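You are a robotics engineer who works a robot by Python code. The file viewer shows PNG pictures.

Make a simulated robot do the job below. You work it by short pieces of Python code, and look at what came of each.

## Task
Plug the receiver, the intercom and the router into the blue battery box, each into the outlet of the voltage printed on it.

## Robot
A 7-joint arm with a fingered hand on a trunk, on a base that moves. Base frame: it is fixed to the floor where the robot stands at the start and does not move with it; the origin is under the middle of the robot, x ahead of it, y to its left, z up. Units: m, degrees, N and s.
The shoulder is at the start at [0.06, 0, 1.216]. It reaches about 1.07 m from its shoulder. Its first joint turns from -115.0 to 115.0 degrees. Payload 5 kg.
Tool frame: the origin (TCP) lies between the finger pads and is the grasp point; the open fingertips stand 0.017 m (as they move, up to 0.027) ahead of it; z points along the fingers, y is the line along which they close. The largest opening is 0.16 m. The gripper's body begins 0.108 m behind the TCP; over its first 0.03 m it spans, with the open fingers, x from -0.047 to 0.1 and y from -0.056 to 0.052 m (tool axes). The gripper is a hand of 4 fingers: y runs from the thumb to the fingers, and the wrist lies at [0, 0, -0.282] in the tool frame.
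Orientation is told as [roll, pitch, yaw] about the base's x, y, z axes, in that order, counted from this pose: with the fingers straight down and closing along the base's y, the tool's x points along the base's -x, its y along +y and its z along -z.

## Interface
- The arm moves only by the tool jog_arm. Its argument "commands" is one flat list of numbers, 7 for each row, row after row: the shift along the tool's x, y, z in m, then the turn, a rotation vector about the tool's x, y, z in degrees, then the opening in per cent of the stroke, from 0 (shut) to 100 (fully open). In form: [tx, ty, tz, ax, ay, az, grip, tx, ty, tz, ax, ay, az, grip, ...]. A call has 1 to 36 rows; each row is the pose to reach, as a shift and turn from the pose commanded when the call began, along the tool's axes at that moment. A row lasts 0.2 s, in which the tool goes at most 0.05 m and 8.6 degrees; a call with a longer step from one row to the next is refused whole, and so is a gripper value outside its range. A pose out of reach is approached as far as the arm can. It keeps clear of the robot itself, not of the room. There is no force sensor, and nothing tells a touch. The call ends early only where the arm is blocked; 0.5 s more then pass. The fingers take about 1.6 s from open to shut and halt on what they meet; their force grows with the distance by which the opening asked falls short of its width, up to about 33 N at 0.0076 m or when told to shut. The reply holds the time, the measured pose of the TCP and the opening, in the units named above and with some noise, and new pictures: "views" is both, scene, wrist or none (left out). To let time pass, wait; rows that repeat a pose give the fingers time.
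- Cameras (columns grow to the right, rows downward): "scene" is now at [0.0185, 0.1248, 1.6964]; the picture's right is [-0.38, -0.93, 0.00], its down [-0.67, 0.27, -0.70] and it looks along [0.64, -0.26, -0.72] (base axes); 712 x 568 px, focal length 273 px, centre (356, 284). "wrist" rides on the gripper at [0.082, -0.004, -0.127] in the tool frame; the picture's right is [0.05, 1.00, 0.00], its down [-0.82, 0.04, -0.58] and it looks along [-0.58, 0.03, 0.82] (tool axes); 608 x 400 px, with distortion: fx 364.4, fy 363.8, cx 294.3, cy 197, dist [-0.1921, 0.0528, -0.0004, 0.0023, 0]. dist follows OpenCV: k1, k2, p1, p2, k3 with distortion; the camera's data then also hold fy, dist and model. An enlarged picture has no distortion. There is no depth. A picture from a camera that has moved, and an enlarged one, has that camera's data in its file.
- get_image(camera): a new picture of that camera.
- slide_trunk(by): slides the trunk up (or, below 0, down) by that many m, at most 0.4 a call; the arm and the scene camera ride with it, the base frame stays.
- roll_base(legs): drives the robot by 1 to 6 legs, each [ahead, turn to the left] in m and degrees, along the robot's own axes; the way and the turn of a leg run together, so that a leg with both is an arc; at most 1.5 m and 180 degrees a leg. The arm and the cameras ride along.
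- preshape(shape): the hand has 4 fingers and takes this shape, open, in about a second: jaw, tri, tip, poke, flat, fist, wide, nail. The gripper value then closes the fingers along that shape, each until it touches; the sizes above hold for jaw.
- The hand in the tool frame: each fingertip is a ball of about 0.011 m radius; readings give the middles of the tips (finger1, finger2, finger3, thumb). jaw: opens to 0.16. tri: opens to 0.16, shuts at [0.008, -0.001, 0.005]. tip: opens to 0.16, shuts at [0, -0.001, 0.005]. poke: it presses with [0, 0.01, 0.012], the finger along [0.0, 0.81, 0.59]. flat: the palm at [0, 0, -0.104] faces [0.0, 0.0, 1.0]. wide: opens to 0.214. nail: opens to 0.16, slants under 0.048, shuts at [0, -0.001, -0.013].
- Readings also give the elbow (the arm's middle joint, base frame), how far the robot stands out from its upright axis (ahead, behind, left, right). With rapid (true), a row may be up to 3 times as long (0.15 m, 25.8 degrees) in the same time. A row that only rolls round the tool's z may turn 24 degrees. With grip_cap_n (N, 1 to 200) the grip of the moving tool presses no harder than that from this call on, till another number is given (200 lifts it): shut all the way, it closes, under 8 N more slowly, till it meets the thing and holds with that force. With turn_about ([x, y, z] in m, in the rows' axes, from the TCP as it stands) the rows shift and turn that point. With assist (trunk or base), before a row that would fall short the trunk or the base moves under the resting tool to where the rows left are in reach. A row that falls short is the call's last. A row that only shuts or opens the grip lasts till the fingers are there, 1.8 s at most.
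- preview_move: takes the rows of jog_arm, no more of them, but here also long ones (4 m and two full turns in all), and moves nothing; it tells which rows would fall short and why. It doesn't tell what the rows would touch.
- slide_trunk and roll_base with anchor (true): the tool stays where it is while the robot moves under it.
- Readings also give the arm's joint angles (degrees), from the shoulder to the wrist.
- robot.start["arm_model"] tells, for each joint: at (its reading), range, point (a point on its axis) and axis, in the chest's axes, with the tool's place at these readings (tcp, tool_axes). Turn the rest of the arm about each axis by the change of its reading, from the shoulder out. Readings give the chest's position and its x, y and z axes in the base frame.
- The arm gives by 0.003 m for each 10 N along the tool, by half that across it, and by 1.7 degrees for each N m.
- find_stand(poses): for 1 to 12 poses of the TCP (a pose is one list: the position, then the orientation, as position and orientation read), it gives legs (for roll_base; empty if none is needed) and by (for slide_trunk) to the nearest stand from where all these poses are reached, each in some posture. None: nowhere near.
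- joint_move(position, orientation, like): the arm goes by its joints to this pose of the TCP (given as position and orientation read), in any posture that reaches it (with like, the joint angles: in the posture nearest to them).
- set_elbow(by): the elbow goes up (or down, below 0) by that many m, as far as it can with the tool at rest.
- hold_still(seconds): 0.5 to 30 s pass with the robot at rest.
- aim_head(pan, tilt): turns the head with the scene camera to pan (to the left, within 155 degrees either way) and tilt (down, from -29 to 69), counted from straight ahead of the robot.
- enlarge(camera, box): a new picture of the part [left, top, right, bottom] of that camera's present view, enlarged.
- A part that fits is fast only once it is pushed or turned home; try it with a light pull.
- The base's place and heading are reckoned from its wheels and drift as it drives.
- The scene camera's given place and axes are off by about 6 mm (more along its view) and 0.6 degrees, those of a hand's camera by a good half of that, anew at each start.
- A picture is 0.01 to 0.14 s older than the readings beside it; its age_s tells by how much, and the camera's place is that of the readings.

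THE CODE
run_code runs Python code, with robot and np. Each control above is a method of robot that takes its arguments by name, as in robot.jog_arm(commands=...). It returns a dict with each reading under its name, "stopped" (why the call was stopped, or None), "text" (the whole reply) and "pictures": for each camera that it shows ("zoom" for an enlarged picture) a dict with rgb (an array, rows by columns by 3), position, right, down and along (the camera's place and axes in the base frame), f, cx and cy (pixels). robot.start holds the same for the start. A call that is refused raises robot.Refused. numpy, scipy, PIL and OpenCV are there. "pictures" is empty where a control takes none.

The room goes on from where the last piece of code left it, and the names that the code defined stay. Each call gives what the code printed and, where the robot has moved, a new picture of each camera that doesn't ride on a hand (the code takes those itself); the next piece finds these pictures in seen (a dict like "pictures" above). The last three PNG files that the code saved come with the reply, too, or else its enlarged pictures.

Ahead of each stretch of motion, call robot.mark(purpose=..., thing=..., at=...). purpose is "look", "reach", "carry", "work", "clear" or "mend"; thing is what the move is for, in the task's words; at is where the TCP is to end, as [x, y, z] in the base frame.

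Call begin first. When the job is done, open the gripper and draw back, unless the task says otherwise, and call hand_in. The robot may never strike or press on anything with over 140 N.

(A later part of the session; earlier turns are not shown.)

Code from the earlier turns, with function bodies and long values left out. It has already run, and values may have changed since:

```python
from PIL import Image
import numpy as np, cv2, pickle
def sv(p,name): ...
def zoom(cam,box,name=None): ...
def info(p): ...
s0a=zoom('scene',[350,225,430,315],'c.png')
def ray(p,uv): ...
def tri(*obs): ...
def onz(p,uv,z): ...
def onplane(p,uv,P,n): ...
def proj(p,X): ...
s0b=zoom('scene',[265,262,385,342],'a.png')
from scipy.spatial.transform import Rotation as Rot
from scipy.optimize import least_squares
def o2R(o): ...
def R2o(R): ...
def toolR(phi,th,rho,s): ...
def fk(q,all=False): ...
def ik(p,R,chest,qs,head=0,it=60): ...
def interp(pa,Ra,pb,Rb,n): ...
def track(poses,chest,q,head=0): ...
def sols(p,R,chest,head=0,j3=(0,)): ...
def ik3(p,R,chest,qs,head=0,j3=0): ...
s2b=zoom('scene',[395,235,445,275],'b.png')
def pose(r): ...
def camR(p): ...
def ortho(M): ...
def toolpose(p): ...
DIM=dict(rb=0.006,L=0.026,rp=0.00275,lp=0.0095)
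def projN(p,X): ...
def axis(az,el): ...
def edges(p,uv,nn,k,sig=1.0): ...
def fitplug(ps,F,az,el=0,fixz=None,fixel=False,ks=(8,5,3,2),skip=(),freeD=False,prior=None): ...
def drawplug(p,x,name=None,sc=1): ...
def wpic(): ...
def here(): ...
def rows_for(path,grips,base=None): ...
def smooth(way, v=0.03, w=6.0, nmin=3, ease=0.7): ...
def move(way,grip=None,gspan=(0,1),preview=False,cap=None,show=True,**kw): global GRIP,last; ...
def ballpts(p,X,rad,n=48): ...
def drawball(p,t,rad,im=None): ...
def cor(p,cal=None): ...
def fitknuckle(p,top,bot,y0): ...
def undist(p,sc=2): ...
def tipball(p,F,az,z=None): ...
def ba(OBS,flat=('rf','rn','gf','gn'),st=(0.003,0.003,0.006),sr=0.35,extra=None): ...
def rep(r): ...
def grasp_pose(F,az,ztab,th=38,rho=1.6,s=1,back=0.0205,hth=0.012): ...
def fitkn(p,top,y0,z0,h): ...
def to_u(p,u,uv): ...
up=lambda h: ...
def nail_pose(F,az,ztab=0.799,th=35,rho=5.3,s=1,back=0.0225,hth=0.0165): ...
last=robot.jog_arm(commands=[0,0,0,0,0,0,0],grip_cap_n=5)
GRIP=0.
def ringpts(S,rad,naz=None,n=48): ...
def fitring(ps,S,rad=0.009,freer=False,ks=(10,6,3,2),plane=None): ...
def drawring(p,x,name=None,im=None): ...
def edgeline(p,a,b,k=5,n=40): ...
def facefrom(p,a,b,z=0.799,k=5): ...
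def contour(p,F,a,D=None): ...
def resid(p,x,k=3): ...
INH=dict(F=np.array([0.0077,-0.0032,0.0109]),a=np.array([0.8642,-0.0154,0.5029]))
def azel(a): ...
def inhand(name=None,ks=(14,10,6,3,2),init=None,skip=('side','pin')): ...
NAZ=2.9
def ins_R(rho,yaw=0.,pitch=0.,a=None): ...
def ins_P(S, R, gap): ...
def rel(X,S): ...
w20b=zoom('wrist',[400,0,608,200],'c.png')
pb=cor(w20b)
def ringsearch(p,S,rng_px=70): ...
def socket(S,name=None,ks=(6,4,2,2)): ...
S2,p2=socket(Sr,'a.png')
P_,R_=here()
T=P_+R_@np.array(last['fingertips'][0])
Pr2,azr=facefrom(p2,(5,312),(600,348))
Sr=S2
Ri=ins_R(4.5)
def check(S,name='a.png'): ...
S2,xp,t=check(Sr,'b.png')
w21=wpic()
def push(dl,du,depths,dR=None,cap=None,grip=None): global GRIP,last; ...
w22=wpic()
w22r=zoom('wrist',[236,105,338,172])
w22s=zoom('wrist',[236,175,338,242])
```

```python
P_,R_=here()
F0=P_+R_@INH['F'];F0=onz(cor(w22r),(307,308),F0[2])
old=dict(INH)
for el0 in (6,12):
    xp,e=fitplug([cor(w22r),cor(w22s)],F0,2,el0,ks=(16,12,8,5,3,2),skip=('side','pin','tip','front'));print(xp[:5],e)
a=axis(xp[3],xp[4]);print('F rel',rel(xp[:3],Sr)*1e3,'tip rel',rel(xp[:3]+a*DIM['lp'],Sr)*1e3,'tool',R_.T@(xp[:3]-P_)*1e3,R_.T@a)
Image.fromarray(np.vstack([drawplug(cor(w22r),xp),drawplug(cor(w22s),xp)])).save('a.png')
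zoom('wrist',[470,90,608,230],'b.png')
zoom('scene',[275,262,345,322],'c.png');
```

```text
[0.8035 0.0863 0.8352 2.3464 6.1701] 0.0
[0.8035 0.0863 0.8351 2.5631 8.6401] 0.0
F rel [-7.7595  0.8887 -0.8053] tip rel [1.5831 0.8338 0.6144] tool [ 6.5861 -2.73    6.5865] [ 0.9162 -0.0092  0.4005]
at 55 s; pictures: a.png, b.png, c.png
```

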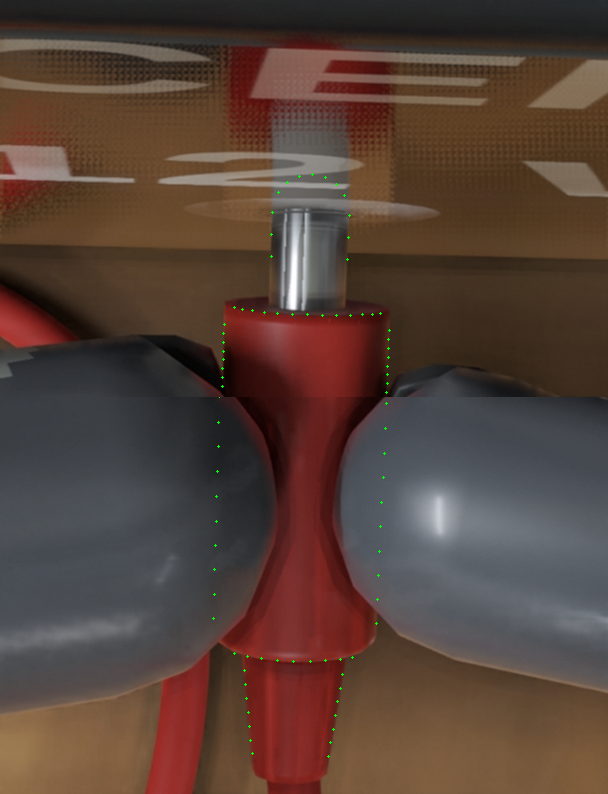

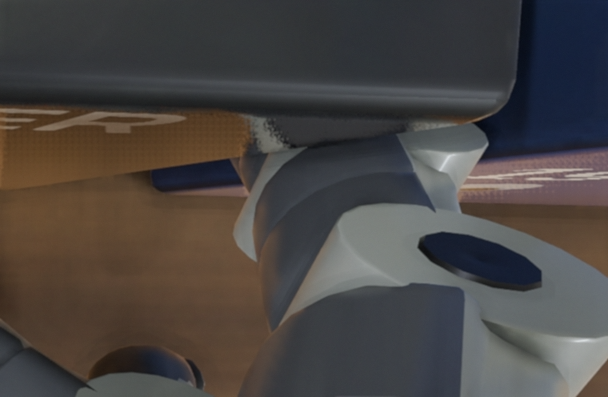

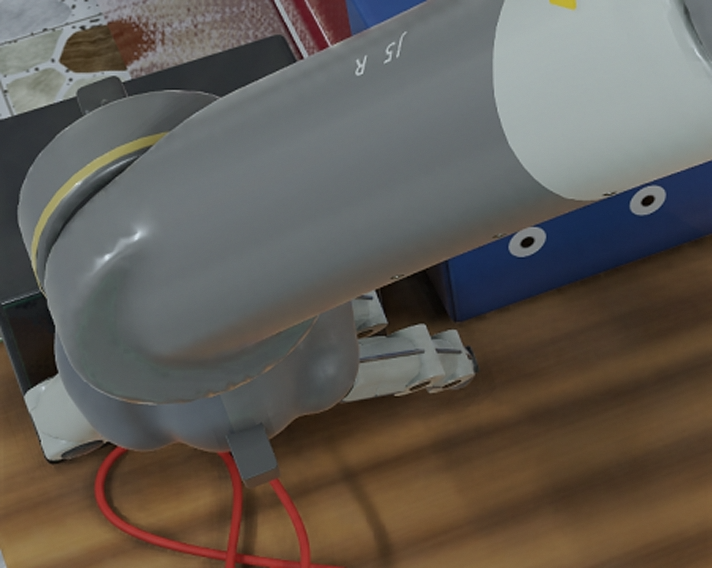

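```python
robot.mark(purpose='mend',thing='red plug into the receiver',at=[0.80,0.085,0.839])
n=axis(NAZ,0);lft=np.cross([0,0,1.],n);Z=np.array([0,0,1.])
Pb_,Rb_=toolpose(w21)
CMD=(Pb_+0.013*n+0.0008*lft-0.0012*Z,Rb_)
def go(path,grips=None,cap=None,say=True):
    # rows counted from the tracked commanded pose
    global CMD,last,GRIP
    if grips is None:grips=[GRIP]*len(path)
    a=dict(commands=rows_for(path,grips,CMD))
    if cap:a['grip_cap_n']=cap
    last=robot.jog_arm(**a);CMD=path[-1];GRIP=grips[-1];P_,R_=here()
    if say:print('stopped',last['stopped'],'at',P_,'err mm(depth,left,up)',(rel(P_,CMD[0])*1e3).round(1),'rot',np.degrees(Rot.from_matrix(R_@CMD[1].T).as_rotvec()).round(2),'w',last['grip_width'],last['fingertips'],'t',last['t'])
PIV=np.array([0.0008,-0.0027,0.0041])
Ri=toolR(NAZ,34,0,1)
Sx=Sr+0.0008*lft+0.0007*Z
pp=lambda d:(Sx+d*n-Ri@PIV,Ri)
path=interp(*CMD,*pp(-0.014),3)+[pp(d) for d in (-0.0125,-0.011,-0.0095,-0.008)]
go(path,cap=25)
w23=wpic();sv(w23,'a.png')
w23r=zoom('wrist',[236,115,338,182]);w23s=zoom('wrist',[236,182,338,249])
Image.fromarray(np.vstack([w23r['rgb'],w23s['rgb']])).save('b.png')
```

```text
stopped None at [0.797  0.0843 0.8405] err mm(depth,left,up) [-3.4  1.2  0.9] rot [ 0.13  0.15 -0.15] w 0.0 [[0.0302, 0.096, 0.0046], [-0.0002, 0.0093, -0.0111], [-0.0298, 0.0951, 0.0048], [-0.0002, -0.0159, -0.0121]] t 56.6
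at 57 s; pictures: scene, a.png, b.png
```

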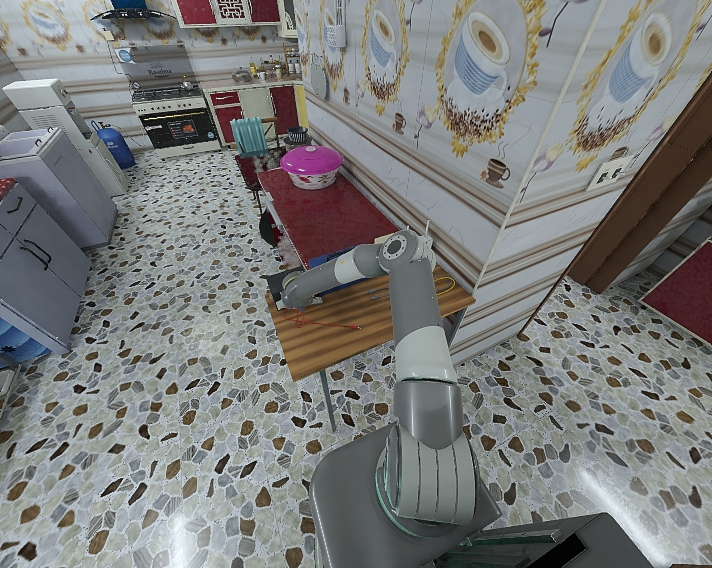

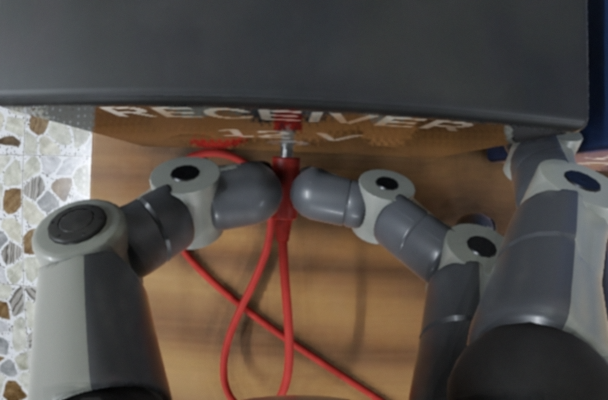

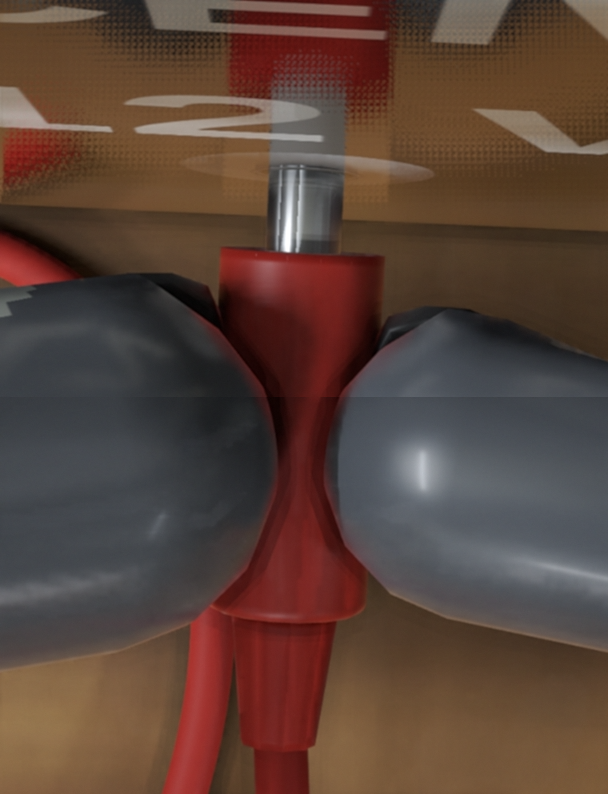

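```python
P_,R_=here()
F0=onz(cor(w23r),(303,252),0.836)
for el0 in (0,4):
    xp,e=fitplug([cor(w23r),cor(w23s)],F0,3,el0,ks=(16,12,8,5,3,2),skip=('side','pin','tip'));print(xp[:5],e)
a=axis(xp[3],xp[4]);print('F rel',rel(xp[:3],Sr)*1e3,'tip rel',rel(xp[:3]+a*DIM['lp'],Sr)*1e3,'tool',R_.T@(xp[:3]-P_)*1e3,R_.T@a)
print('ring ends',[rel(onz(cor(w23r),uv,0.8359),Sr)*1e3 for uv in ((183,162),(433,174))])
Image.fromarray(np.vstack([drawplug(cor(w23r),xp),drawplug(cor(w23s),xp)])).save('a.png')
zoom('wrist',[470,90,608,230],'b.png')
zoom('wrist',[60,90,260,260],'c.png')
print([(rel(P_+R_@np.array(t),Sr)*1e3).round(0) for t in last['fingertips']])
```

```text
[0.8057 0.0877 0.8383 2.3855 6.1944] 0.0
[0.8057 0.0877 0.8383 2.3844 6.0996] 0.0
F rel [-5.4361  2.2518  2.3945] tip rel [3.9601 2.1672 3.3987] tool [ 6.1662 -2.9922  6.7895] [0.8849 0.006  0.4657]
ring ends [array([ 0.8775, 11.3011,  0.0365]), array([ 0.8319, -7.028 ,  0.0365])]
[array([ 13., -97.,  17.]), array([-21., -10.,  14.]), array([-37., -96., -16.]), array([-21.,  15.,  15.])]
at 57 s; pictures: a.png, b.png, c.png
```

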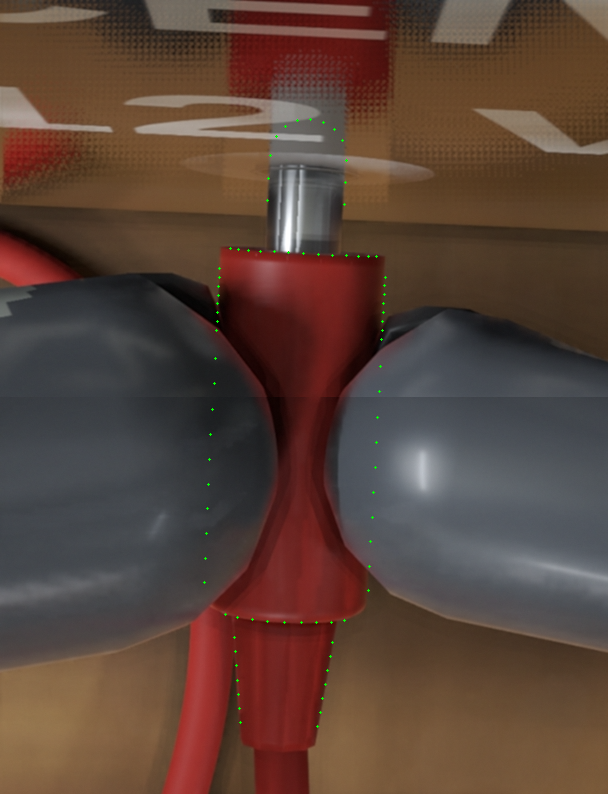

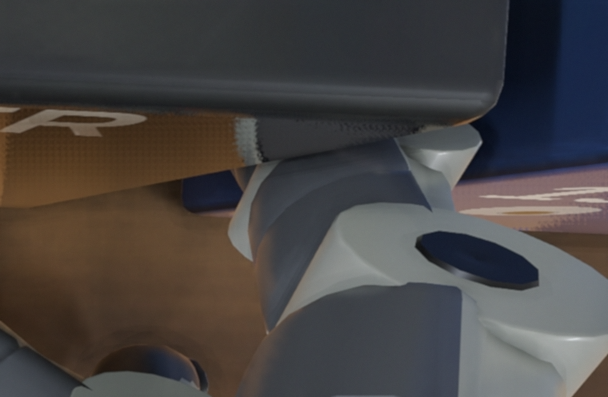

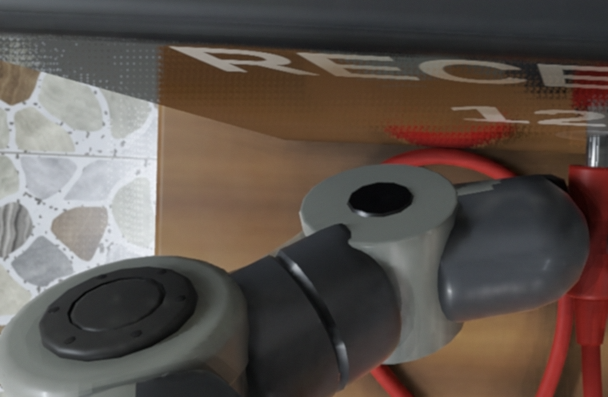

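```python
pk=cor(zoom('wrist',[470,90,608,230]))
P_,R_=here();Snow=Sr+0.00085*n+0.0021*lft
def capc(p,uv,x,P_,R_): return R_.T@(onplane(p,uv,P_+R_@np.array([x,0,0]),R_[:,0])-P_)
PIP=capc(pk,(477,259),0.042,P_,R_);print('PIP',PIP)
P20,R20=toolpose(w20b)
print('DIP',capc(cor(w20b),(446,258),0.0418,P20,R20),'PIP',capc(cor(w20b),(511,358),0.042,P20,R20))
DIPo=capc(cor(w20b),(446,258),0.0418,P20,R20)*[0,1,1]+[0.0305,0,0];PIPo=PIP*[0,1,1]+[0.0305,0,0]
for t in (np.array(last['fingertips'][0]),DIPo,(DIPo+PIPo)/2,PIPo):print((rel(P_+R_@t,Snow)*1e3).round(1))
print('edge',[(rel(onplane(pk,uv,Snow,n),Snow)*1e3).round(1) for uv in ((40,205),(235,163),(430,130),(495,105))])
```

```text
PIP [ 0.042   0.0694 -0.0604]
DIP [ 0.0418  0.0828 -0.0246] PIP [ 0.042   0.0688 -0.0599]
[ 12.2 -98.9  17.4]
[ -3.8 -85.7  41.8]
[-13.7 -79.1  56.7]
[-23.7 -72.4  71.6]
edge [array([ -0. , -77.4, -28.4]), array([ -0. , -76.1,  37.3]), array([ -0. , -79.2,  64.3]), array([  0. , -74.6,  76.4])]
at 57 s; pictures: 234_zoom.png
```

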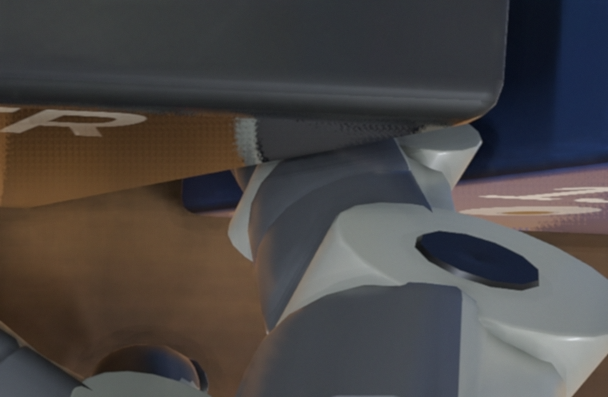

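```python
Ri=toolR(NAZ-3,34.5,-4,1)
Sx=Sr+0.0016*lft+0.0023*Z
pp=lambda d:(Sx+d*n-Ri@PIV,Ri)
path=interp(*CMD,*pp(-0.010),3)+[pp(d) for d in (-0.0085,-0.007,-0.0055,-0.004)]
go(path,cap=30)
w24=wpic();sv(w24,'a.png')
w24r=zoom('wrist',[236,125,338,192]);w24s=zoom('wrist',[236,192,338,259])
Image.fromarray(np.vstack([w24r['rgb'],w24s['rgb']])).save('b.png')
```

```text
stopped None at [0.8013 0.0847 0.8419] err mm(depth,left,up) [-2.8  0.6  1. ] rot [0.33 0.38 0.09] w 0.0 [[0.0303, 0.0947, 0.0031], [-0.0002, 0.0093, -0.0111], [-0.0298, 0.0951, 0.0048], [-0.0002, -0.0159, -0.0121]] t 58.4
at 58 s; pictures: scene, a.png, b.png
```

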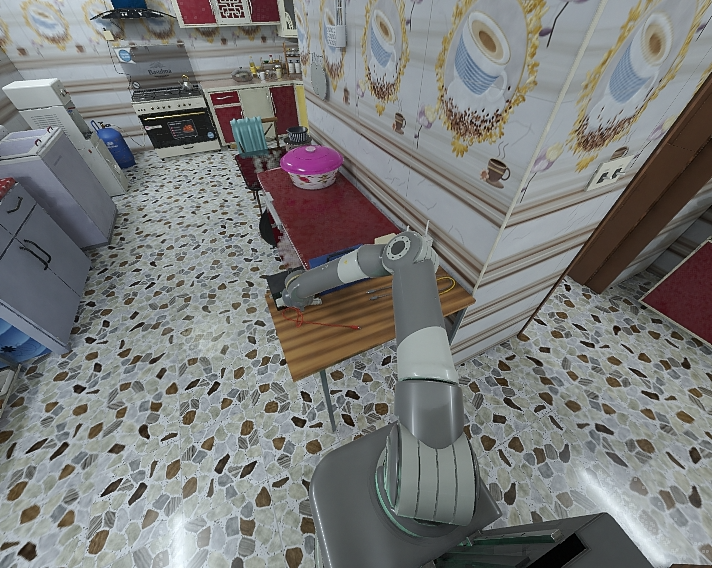

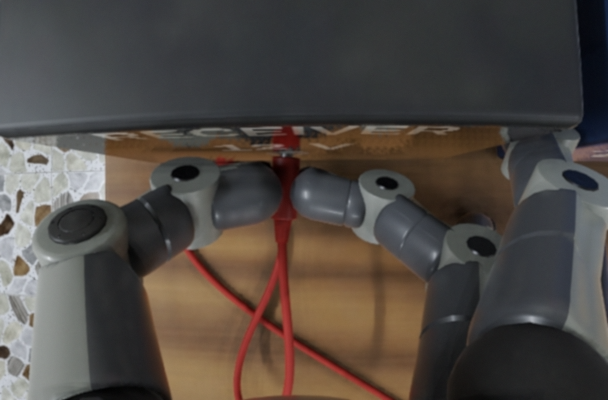

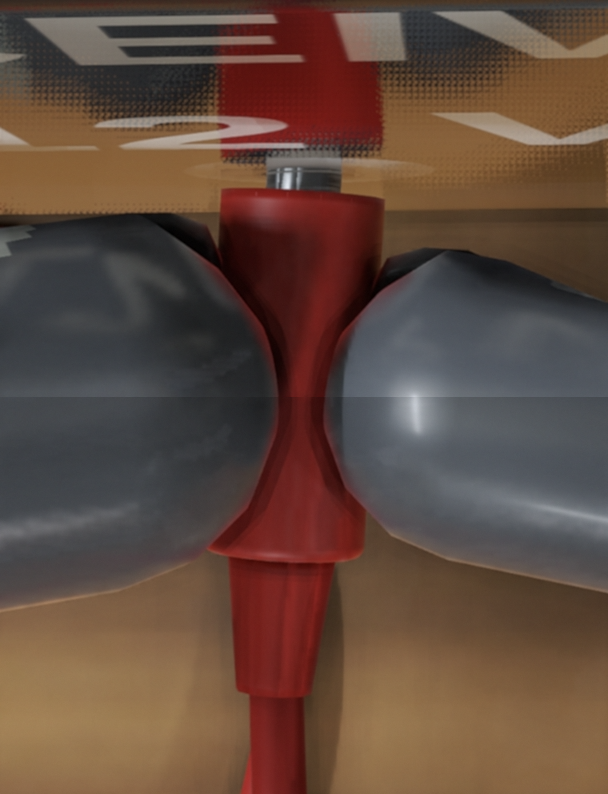

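```python
robot.mark(purpose='work',thing='red plug into the receiver',at=[0.803,0.085,0.842])
Ri=toolR(NAZ-2,34.5,-4,1)
Sx=Sr+0.0012*lft+0.0023*Z
pp=lambda d:(Sx+d*n-Ri@PIV,Ri)
go(interp(*CMD,*pp(-0.001),3))
w25=wpic();sv(w25,'a.png')
w25r=zoom('wrist',[236,125,338,192]);w25s=zoom('wrist',[236,192,338,259])
Image.fromarray(np.vstack([w25r['rgb'],w25s['rgb']])).save('b.png')
```

```text
stopped None at [0.8012 0.0848 0.8401] err mm(depth,left,up) [-6.   1.1 -0.8] rot [ 0.26  0.36 -0.24] w 0.0 [[0.0303, 0.0947, 0.0031], [-0.0002, 0.0093, -0.0111], [-0.0298, 0.0951, 0.0048], [-0.0002, -0.0159, -0.0121]] t 59.3
at 59 s; pictures: scene, a.png, b.png
```

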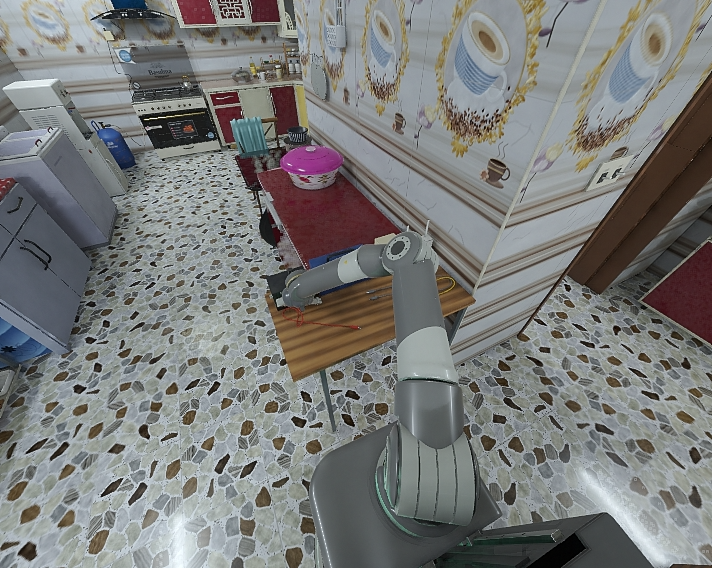

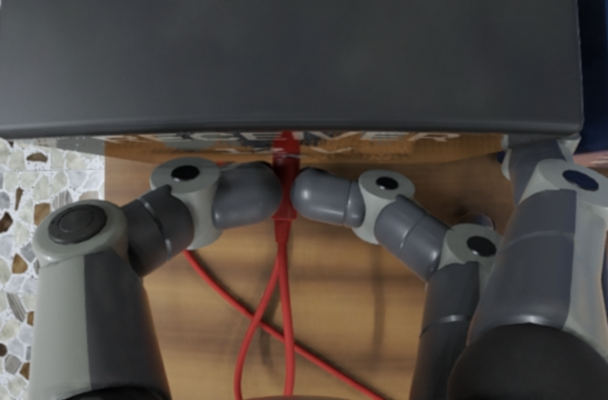

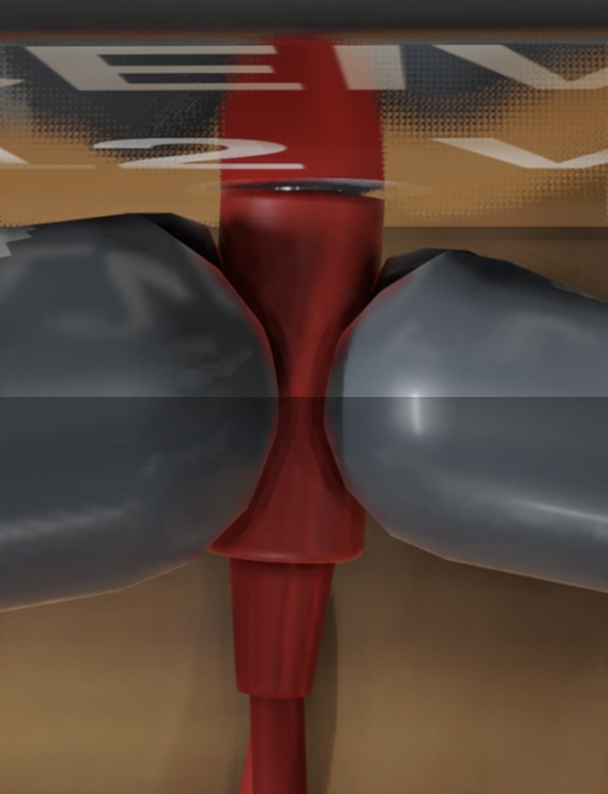

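```python
go([pp(-0.004),pp(-0.007)],cap=3,say=False)
go([pp(-0.009),pp(-0.011),pp(-0.012)])
w26=wpic();sv(w26,'a.png')
w26r=zoom('wrist',[236,115,338,182]);w26s=zoom('wrist',[236,182,338,249])
Image.fromarray(np.vstack([w26r['rgb'],w26s['rgb']])).save('b.png')
```

```text
stopped None at [0.7971 0.0844 0.8412] err mm(depth,left,up) [0.8 1.  0.3] rot [ 0.21 -0.04  0.52] w 0.0006 [[0.0304, 0.097, 0.0038], [0.0001, 0.0111, -0.0104], [-0.0299, 0.1077, -0.0029], [0.0, -0.0155, -0.0123]] t 61.2
at 61 s; pictures: scene, a.png, b.png
```

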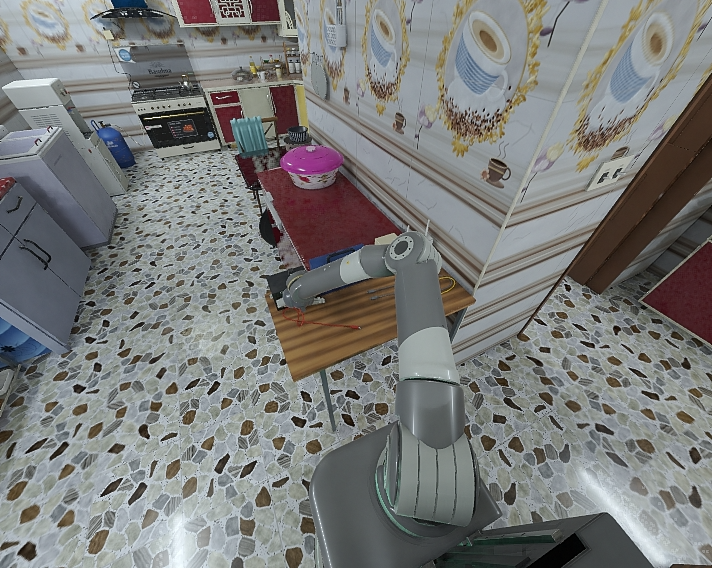

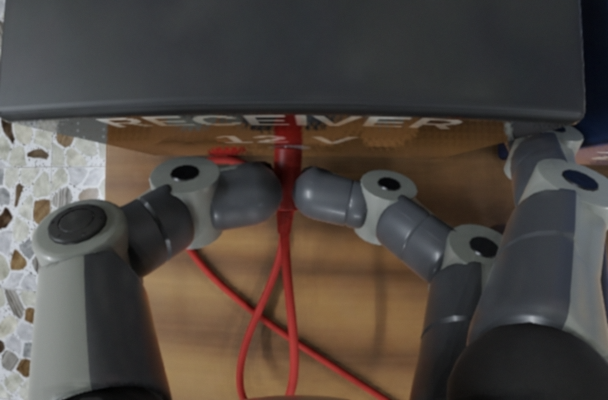

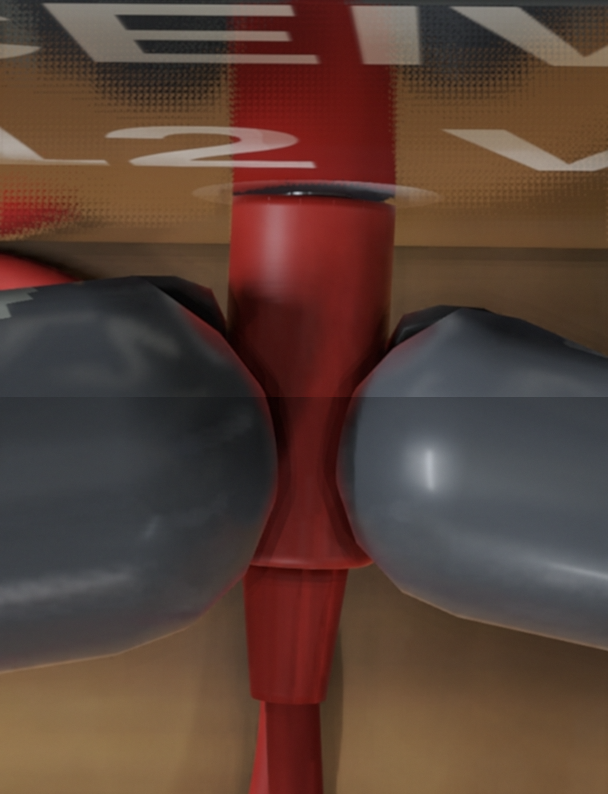

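```python
tipof=lambda F,az:np.array(F)+0.0092*axis(az,0)
KN=[(s0b,(175,266),(0.8122,0.0862,0.836)),(s0a,(45,366),(0.8233,-0.126,0.836)),(s0a,(208,425),tipof((0.7553,-0.229,0.805),83.7)),(s0a,(226,467),tipof((0.7155,-0.2248,0.805),83.7)),
    (s0b,(620,411),tipof((0.6015,-0.1543,0.805),-113.7)),(s0b,(619,364),tipof((0.638,-0.1702,0.805),-113.6)),(s0b,(77,337),(0.8082,0.1645,0.799))]
def rs_(v):
    cal=dict(t=v[:3]*1e-3,r=np.radians(v[3:]));o=[v[:3]/np.array([6,6,10]),v[3:]/0.6]
    for p,uv,X in KN:o.append((projN(cor(p,cal),np.array(X))[0]-uv)/(p['f']*0.001))
    return np.concatenate(o)
so=least_squares(rs_,np.zeros(6));SCAL=dict(t=so.x[:3]*1e-3,r=np.radians(so.x[3:]));print(so.x,so.fun.round(1))
scor=lambda p:cor(p,SCAL)
print('router socket',onz(scor(s2b),(324,308),0.836),'intercom',onz(scor(s0a),(357,260),0.836))
print('router corners',onz(scor(s2b),(128,453),0.799),onz(scor(s2b),(479,329),0.799))
s26=zoom('scene',[290,295,390,350],'a.png')
```

```text
[-1.1354 -1.2324 -5.0941 -0.0151 -0.1911  0.3862] [-0.2 -0.2 -0.5 -0.  -0.3  0.6 -0.2  0.1  1.3  1.  -0.1 -0.2 -0.2 -0.6
 -0.2 -0.   0.  -0.1 -0.6 -0.3]
router socket [ 0.8491 -0.5322  0.836 ] intercom [ 0.8396 -0.3771  0.836 ]
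router corners [ 0.8443 -0.4583  0.799 ] [ 0.8535 -0.605   0.799 ]
at 61 s; pictures: a.png
```

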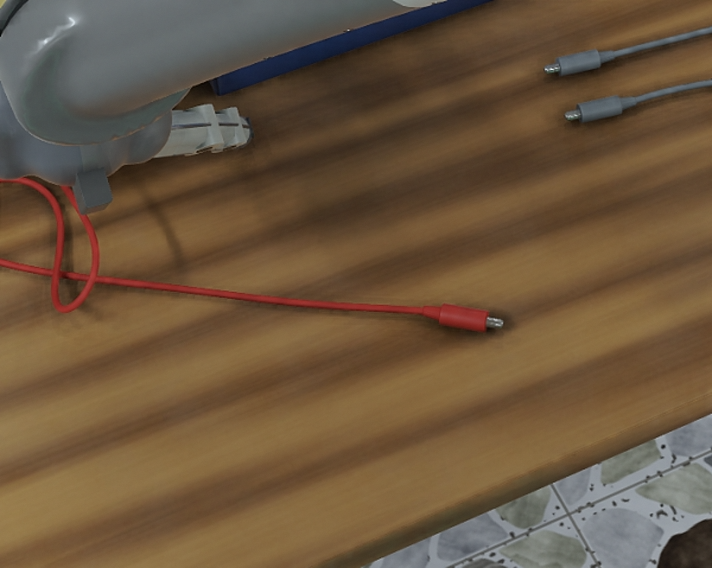

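```python
ps=scor(s26)
F=onz(ps,(486,321),0.805);B=onz(ps,(440,315),0.805);az=azel(F-B)[0]
xn,e=fitplug([ps],F,az,fixz=0.805,fixel=True,ks=(5,3,2,2));print(xn[:5])
def nail_pose(F,az,th=35,rho=5.3,s=1,d=0.0205,zpiv=0.8042):
    R=toolR(az,th,rho,s);G=np.array(F)-d*axis(az,0);G[2]=zpiv
    return G-R@PIV,R
Pq,Rq=nail_pose(xn[:3],xn[3]);print(Pq)
robot.mark(purpose='clear',thing='red plug in the receiver',at=[0.76,0.08,0.89])
P0,R0c=CMD
path=[(P0-0.003*n,R0c),(P0-0.012*n+0.002*Z,R0c),(P0-0.024*n+0.010*Z,R0c)]
way=[path[-1],(P0-0.045*n+0.045*Z,toolR(-8,35,2,1)),((0.66,-0.03,0.885),toolR(-62,35,5,1)),(Pq+[0.004,0.008,0.045],Rq),(Pq+[0,0,0.014],Rq)]
way=[(np.array(p),R) for p,R in way]
path+=smooth(way,v=0.03,w=7,ease=0.4)
print(len(path),robot.preview_move(commands=rows_for(path,[14]*len(path),CMD))['text'])
```

```text
[   0.5961   -0.1134    0.805  -124.7117    0.    ]
[ 0.6075 -0.0927  0.8073]
25 every row is in reach
fingertips at the last pose, as now bent (base frame): [[0.513, -0.062, 0.843], [0.601, -0.084, 0.829], [0.532, -0.01, 0.816], [0.625, -0.098, 0.829]]
at 61 s; pictures: scene
```

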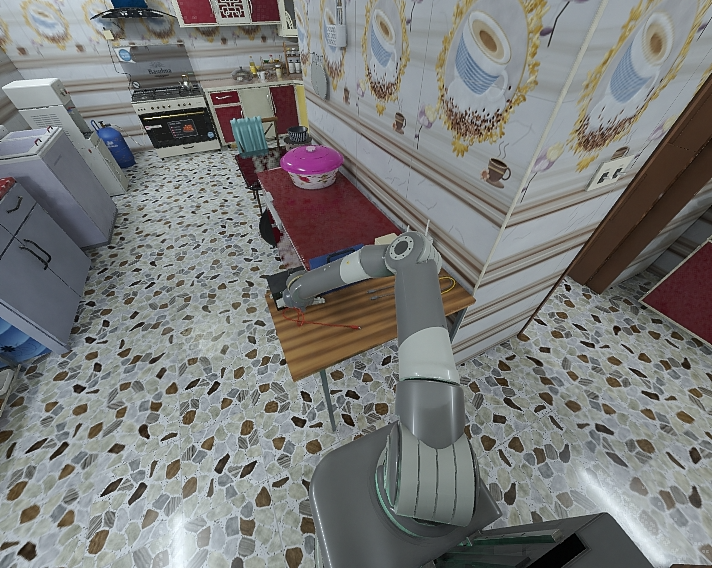

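```python
p1=[(P0-0.001*n,R0c),(P0-0.005*n,R0c),(P0-0.014*n+0.003*Z,R0c),(P0-0.026*n+0.012*Z,R0c),(P0-0.038*n+0.028*Z,toolR(-2,35,-1,1)),(P0-0.046*n+0.044*Z,toolR(-7,35,1,1))]
go(p1,[14]*len(p1),cap=5)
w27=zoom('wrist',[170,0,420,165],'b.png')
robot.mark(purpose='reach',thing='red cable plug for the 12 V outlet',at=Pq.round(3).tolist())
way=[CMD,(np.array((0.66,-0.02,0.885)),toolR(-66,35,5,1)),(Pq+[0.004,0.008,0.045],Rq),(Pq+[0,0,0.014],Rq)]
go(smooth(way,v=0.03,w=7,ease=0.4))
w28=wpic();sv(w28,'a.png')
def lying(F,az,name=None,z=0.805,free=False,ks=(20,14,8,5,3,2)):
    w=wpic();c=proj(w,np.array(F)-0.012*axis(az,0));c=np.clip(c,[95,62],[513,338])
    p=cor(zoom('wrist',[c[0]-95,c[1]-62,c[0]+95,c[1]+62]))
    # coarse search on the plug's outline
    lab=cv2.GaussianBlur(cv2.cvtColor(p['rgb'],cv2.COLOR_RGB2LAB).astype(float),(0,0),1.5);H,W=lab.shape[:2]
    g=lambda u:lab[np.clip(u[:,1],0,H-1).astype(int),np.clip(u[:,0],0,W-1).astype(int)]
    best=(-1,)
    for da in (-8,-4,0,4,8):
        X,N,Lb=contour(p,np.array(F),axis(az+da,0));m=np.isin(Lb,('side','sidef','front','relief'))
        ui=projN(p,X[m]-0.0008*N[m]);uo=projN(p,X[m]+0.0008*N[m])
        for dx in range(-60,61,3):
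            for dy in range(-60,61,3):
                d=np.array([dx,dy]);sc=np.linalg.norm((g(ui+d)-g(uo+d)).mean(0))
                if sc>best[0]:best=(sc,da,d)
    F0=onz(p,projN(p,np.array(F))[0]+best[2],z)
    x,e=fitplug([p],F0,az+best[1],fixz=z,fixel=True,ks=(8,5,3,2),skip=('pin',))
    x2,e2=fitplug([p],x[:3],x[3],fixel=True,ks=(3,2),skip=('pin',));print('lying',x[:4],'free z',x2[:3])
    if name:drawplug(p,x,name)
    return x
xn=lying(xn[:3],xn[3],'c.png')
```

```text
stopped None at [0.7501 0.0801 0.8854] err mm(depth,left,up) [-0.3 -0.9  0.5] rot [ 0.48  0.02 -0.17] w 0.0229 [[0.0302, 0.1193, -0.0097], [-0.0003, 0.0222, -0.0122], [-0.0302, 0.1232, -0.0154], [0.0001, -0.0244, -0.0135]] t 62.9
stopped None at [ 0.6063 -0.0927  0.82  ] err mm(depth,left,up) [-1.2  0.1 -1.4] rot [ 0.01  0.08 -0.17] w 0.0229 [[0.0301, 0.1237, -0.0149], [-0.0003, 0.0222, -0.0122], [-0.0302, 0.1232, -0.0154], [0.0001, -0.0244, -0.0135]] t 67.4
lying [   0.5975   -0.1112    0.805  -125.1219] free z [ 0.5974 -0.1112  0.8047]
at 67 s; pictures: scene, b.png, a.png, c.png
```

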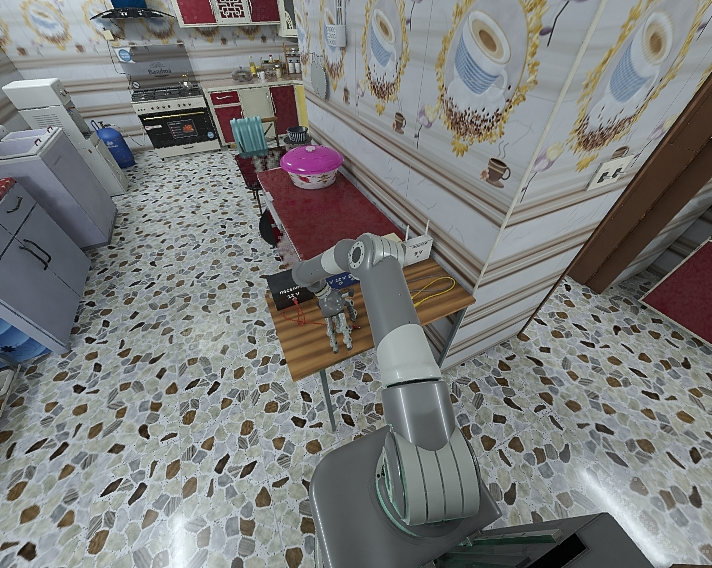

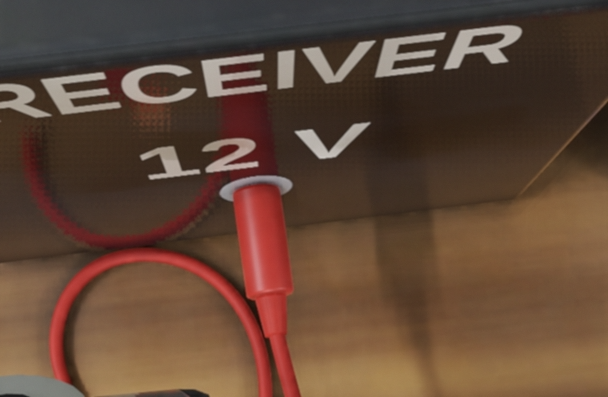

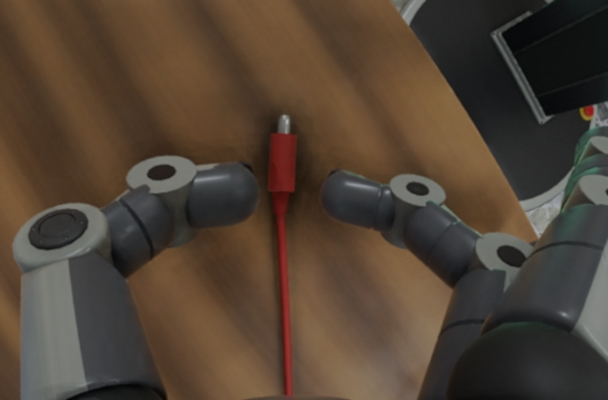

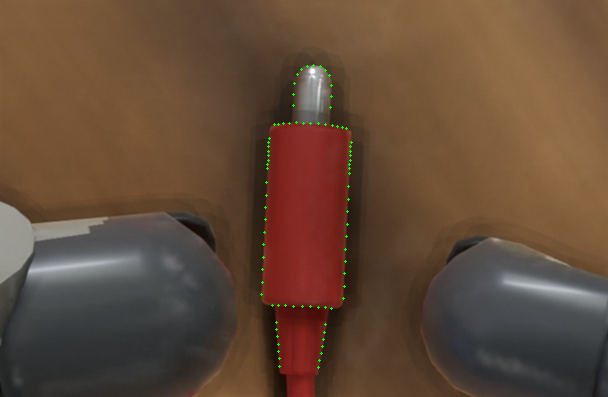

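```python
CMD=here()
Pq,Rq=nail_pose(xn[:3],xn[3])
go(smooth([CMD,(Pq+[0,0,0.005],Rq),(Pq-[0,0,0.0012],Rq)],v=0.004))
def grasp_check(x):
    x=lying(x[:3],x[3],'b.png');P_,R_=here();a=axis(x[3],0);G=P_+R_@PIV
    print('d mm',round((x[:3]-G)@a*1e3,1),'left',round((G-x[:3])@np.cross(Z,a)*1e3,1),'pivot z',round(G[2],4));return x
xn=grasp_check(xn)
```

```text
stopped None at [ 0.6102 -0.0916  0.8066] err mm(depth,left,up) [ 1.2 -1.1  0.5] rot [0.04 0.02 0.37] w 0.0229 [[0.0301, 0.1237, -0.0149], [-0.0003, 0.0222, -0.0122], [-0.0302, 0.1232, -0.0154], [0.0001, -0.0244, -0.0135]] t 68.6
lying [   0.5974   -0.1127    0.805  -125.0799] free z [ 0.5973 -0.1127  0.8049]
d mm 21.6 left 0.9 pivot z 0.8035
at 69 s; pictures: scene, b.png
```

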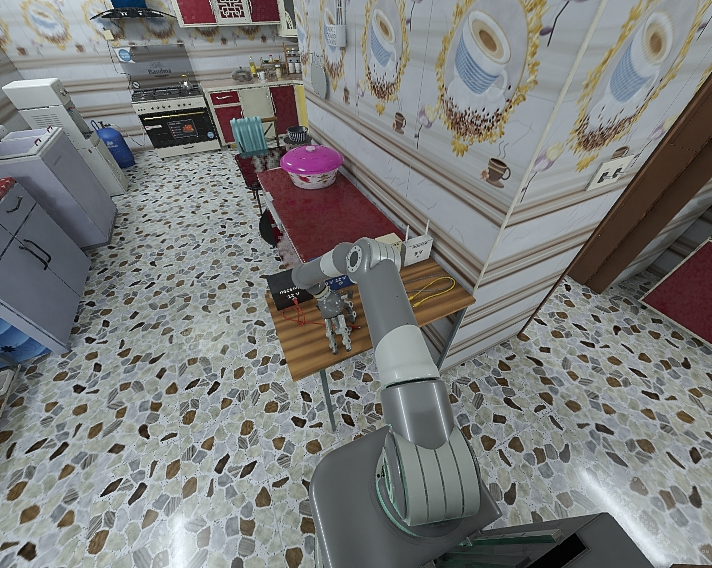

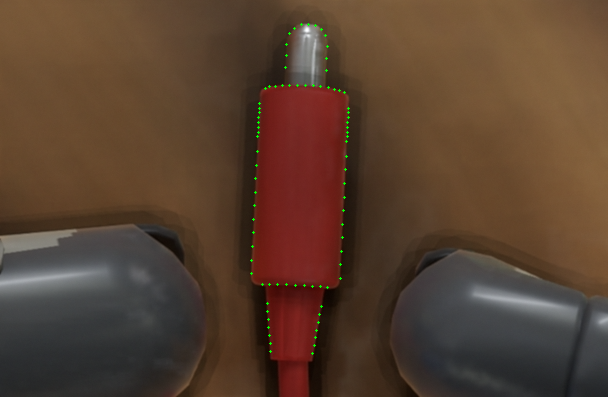

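```python
go([CMD],[0],cap=5)
w29r=zoom('wrist',[215,95,375,225],'a.png')
robot.mark(purpose='carry',thing='red cable plug for the 12 V outlet',at=[0.79,-0.128,0.84])
go([(CMD[0]+h*Z,CMD[1]) for h in (0.004,0.011,0.019,0.027,0.034)])
w30r=zoom('wrist',[215,95,375,225],'b.png')
a_t=np.array([0.819,0,0.574]);INH.update(F=PIV+0.0205*a_t,a=a_t)
xp,ps=inhand('c.png',ks=(20,14,10,6,3,2),skip=('pin',))
```

```text
stopped None at [ 0.6104 -0.0903  0.8083] err mm(depth,left,up) [1.4 0.2 2.1] rot [0.2  0.31 0.36] w 0.002 [[0.0302, 0.1143, -0.0059], [0.0, 0.0114, -0.0116], [-0.0298, 0.1182, -0.0083], [-0.0002, -0.0154, -0.0133]] t 70.3
stopped None at [ 0.6094 -0.0906  0.8422] err mm(depth,left,up) [ 0.3 -0.   2.1] rot [-0.02 -0.03  0.36] w 0.0021 [[0.0301, 0.0995, 0.002], [0.0, 0.0114, -0.0116], [-0.0304, 0.1004, 0.0027], [-0.0002, -0.0154, -0.0133]] t 71.7
plug F [ 0.5968 -0.1121  0.8382] az,el [-125.88    1.48] tip [ 0.5913 -0.1198  0.8385] | tool [18.16 -2.33 17.33] [0.8324 0.0218 0.5537] th_eff 33.6 res 0.0
at 72 s; pictures: scene, a.png, b.png, c.png
```

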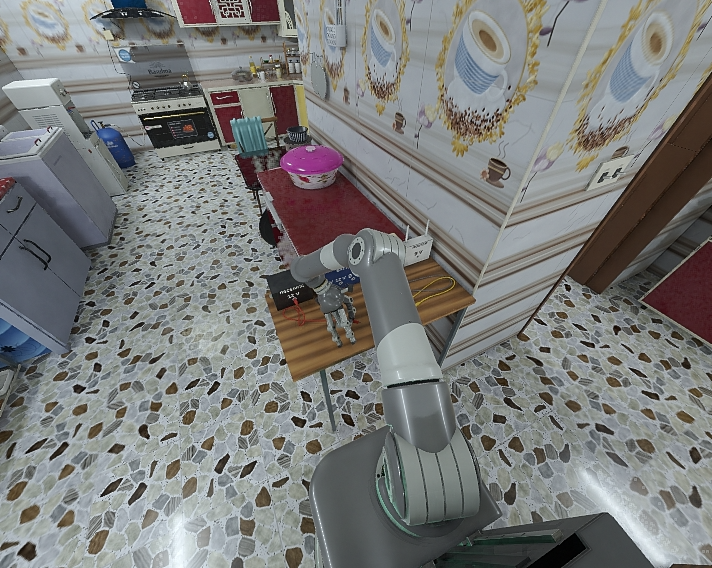

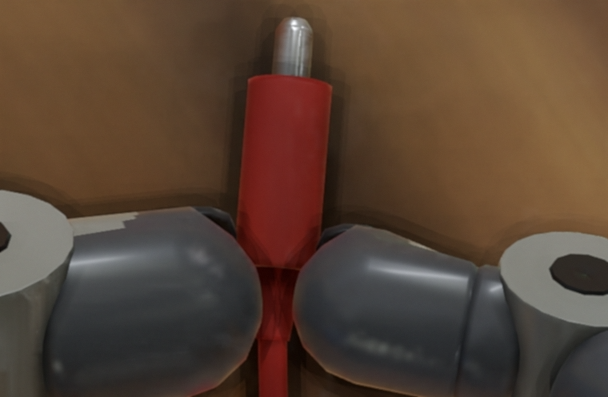

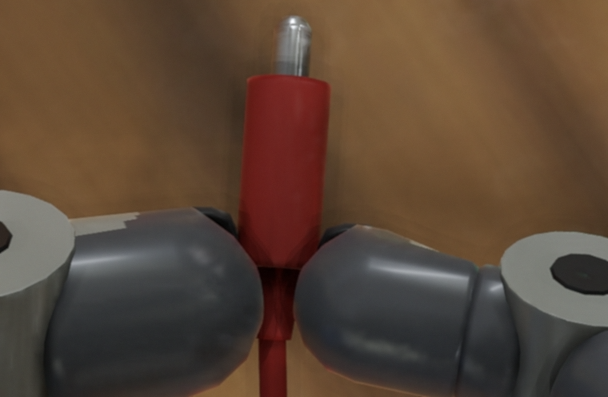

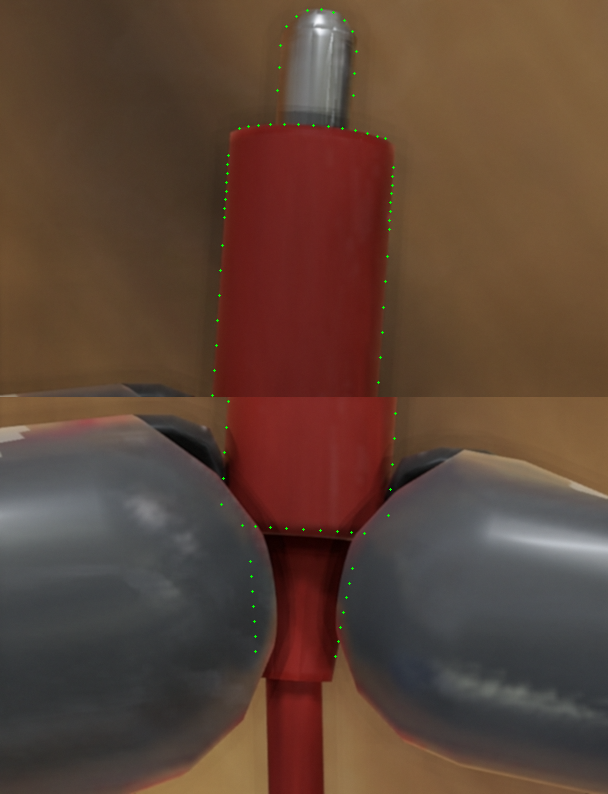

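```python
p=cor(w27)
F0=onz(p,(256,186),0.836)
xx,e=fitplug([p],F0,3,0,ks=(8,5,3,2),skip=('pin','tip','front'));print('plug in socket',xx[:5])
xx2,e=fitplug([p],F0,3,0,ks=(8,5,3,2),skip=('pin','tip','front'),fixel=True);print('level',xx2[:5])
xr,e=fitring([p],F0,rad=0.00925,ks=(4,3,2));print('ring',xr)
Pf,azf=facefrom(p,(20,260),(515,197),k=3);print('face',Pf,azf,rel(xr[:3],Pf),rel(xx[:3],Pf))
im=drawplug(p,xx,sc=2);Image.fromarray(im).save('a.png')
pa,pb=cor(w26r),cor(w26s)
xx,e=fitplug([pa,pb],onz(pa,(313,200),0.837),3,2,ks=(12,8,5,3,2),skip=('pin','tip','side'));print('after pull',xx[:5])
P_,R_=toolpose(w26r);print(R_.T@(xx[:3]-P_),R_.T@axis(xx[3],xx[4]))
Image.fromarray(np.vstack([drawplug(pa,xx),drawplug(pb,xx)])).save('b.png')
```

```text
plug in socket [ 0.8108  0.085   0.8378  3.1959 -0.2344]
level [0.8109 0.085  0.8378 3.223  0.    ]
ring [0.8125 0.085  0.8361 0.0092]
face [0.8131 0.0769 0.799 ] 3.1185860935805576 [-0.0002  0.0081  0.0371] [-0.0018  0.0082  0.0388]
after pull [0.8095 0.0874 0.8386 0.9575 2.1386]
[ 0.0087 -0.0024  0.0095] [0.8445 0.0053 0.5355]
at 72 s; pictures: a.png, b.png
```

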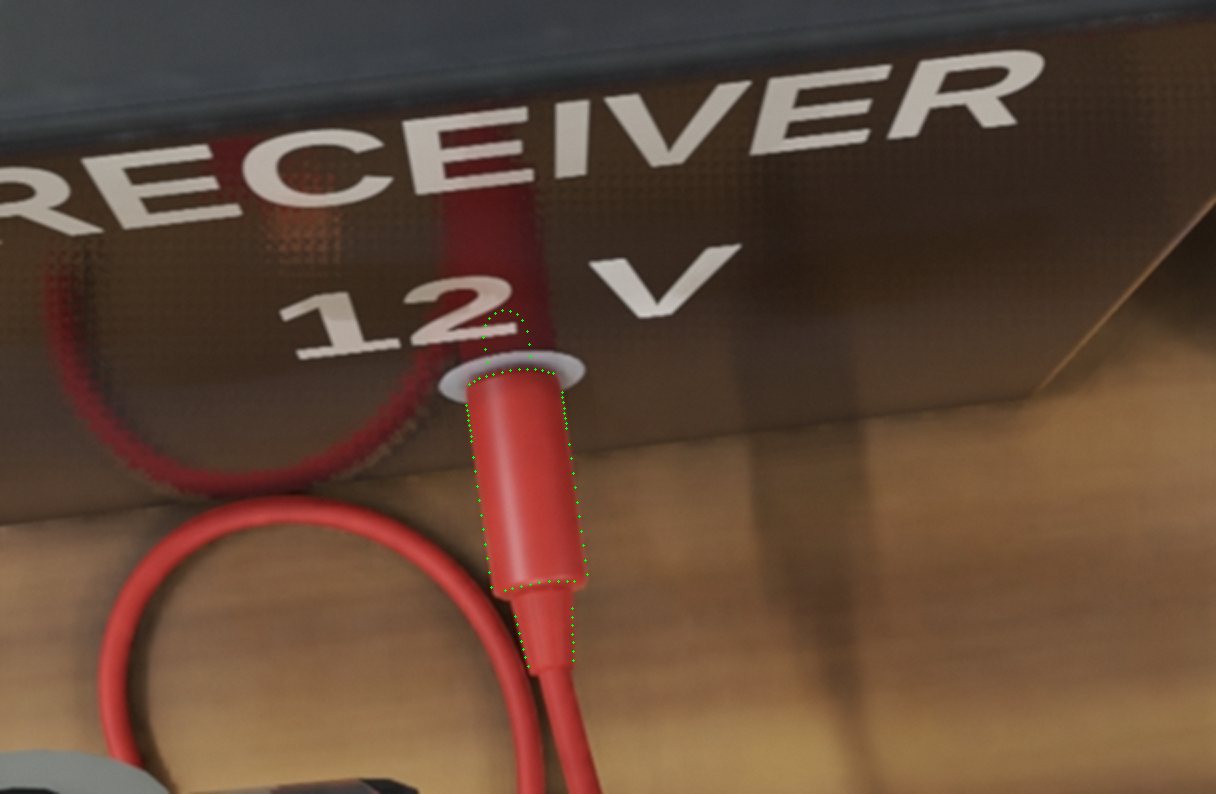

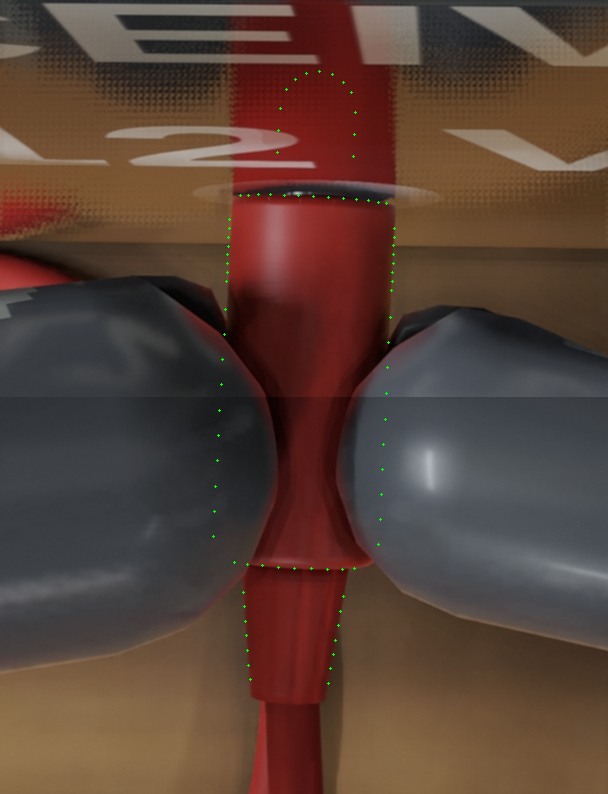

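```python
RING=0.00914
def socket(S,name=None,ks=(6,4,2,2)):
    w=wpic();c=proj(w,S);c=np.clip(c,[50,33],[558,367]);p=cor(zoom('wrist',[c[0]-50,c[1]-33,c[0]+50,c[1]+33]))
    x,e=fitring([p],ringsearch(p,np.array(S)),rad=RING,ks=ks);print('socket',x[:3],'res',round(e,2))
    if name:drawring(p,x,name)
    return x[:3],p
S12=np.array([0.8225,-0.1262,0.838])
CMD=here()
Ri=ins_R(10,yaw=-6,pitch=8)
Pv=ins_P(S12,Ri,0.035)+0.006*Z;print(Pv,R2o(Ri))
way=[CMD,(np.array((0.655,-0.115,0.868)),toolR(-68,37,7,1)),(np.array((0.72,-0.128,0.86)),toolR(-14,41,9,1)),(Pv,Ri)]
path=smooth(way,v=0.022,w=6,ease=0.5)
print(len(path),robot.preview_move(commands=rows_for(path,[0]*len(path),CMD))['text'])
go(path,cap=10)
w31=wpic();sv(w31,'a.png')
S2,p2=socket(S12,'b.png');xp,ps=inhand('c.png',ks=(20,14,10,6,3,2),skip=('pin','relief'))
```

```text
[ 0.753  -0.1282  0.844 ] [  13.3537   40.7562 -174.44  ]
23 every row is in reach
fingertips at the last pose, as now bent (base frame): [[0.771, -0.227, 0.877], [0.745, -0.139, 0.852], [0.726, -0.231, 0.838], [0.745, -0.112, 0.849]]
stopped None at [ 0.7529 -0.1282  0.8421] err mm(depth,left,up) [-0.2 -0.  -1.9] rot [ 0.04  0.15 -0.16] w 0.0013 [[0.0297, 0.0957, 0.0037], [0.0, 0.0114, -0.0116], [-0.0306, 0.0954, 0.0047], [-0.0002, -0.0154, -0.0133]] t 76.9
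socket [ 0.823  -0.1227  0.838 ] res 0.24
plug F [ 0.7767 -0.1273  0.8418] az,el [-5.35  9.84] tip [ 0.7859 -0.1282  0.8434] | tool [18.67 -1.58 16.98] [0.8454 0.0617 0.5306] th_eff 32.1 res 0.0
at 77 s; pictures: scene, a.png, b.png, c.png
```

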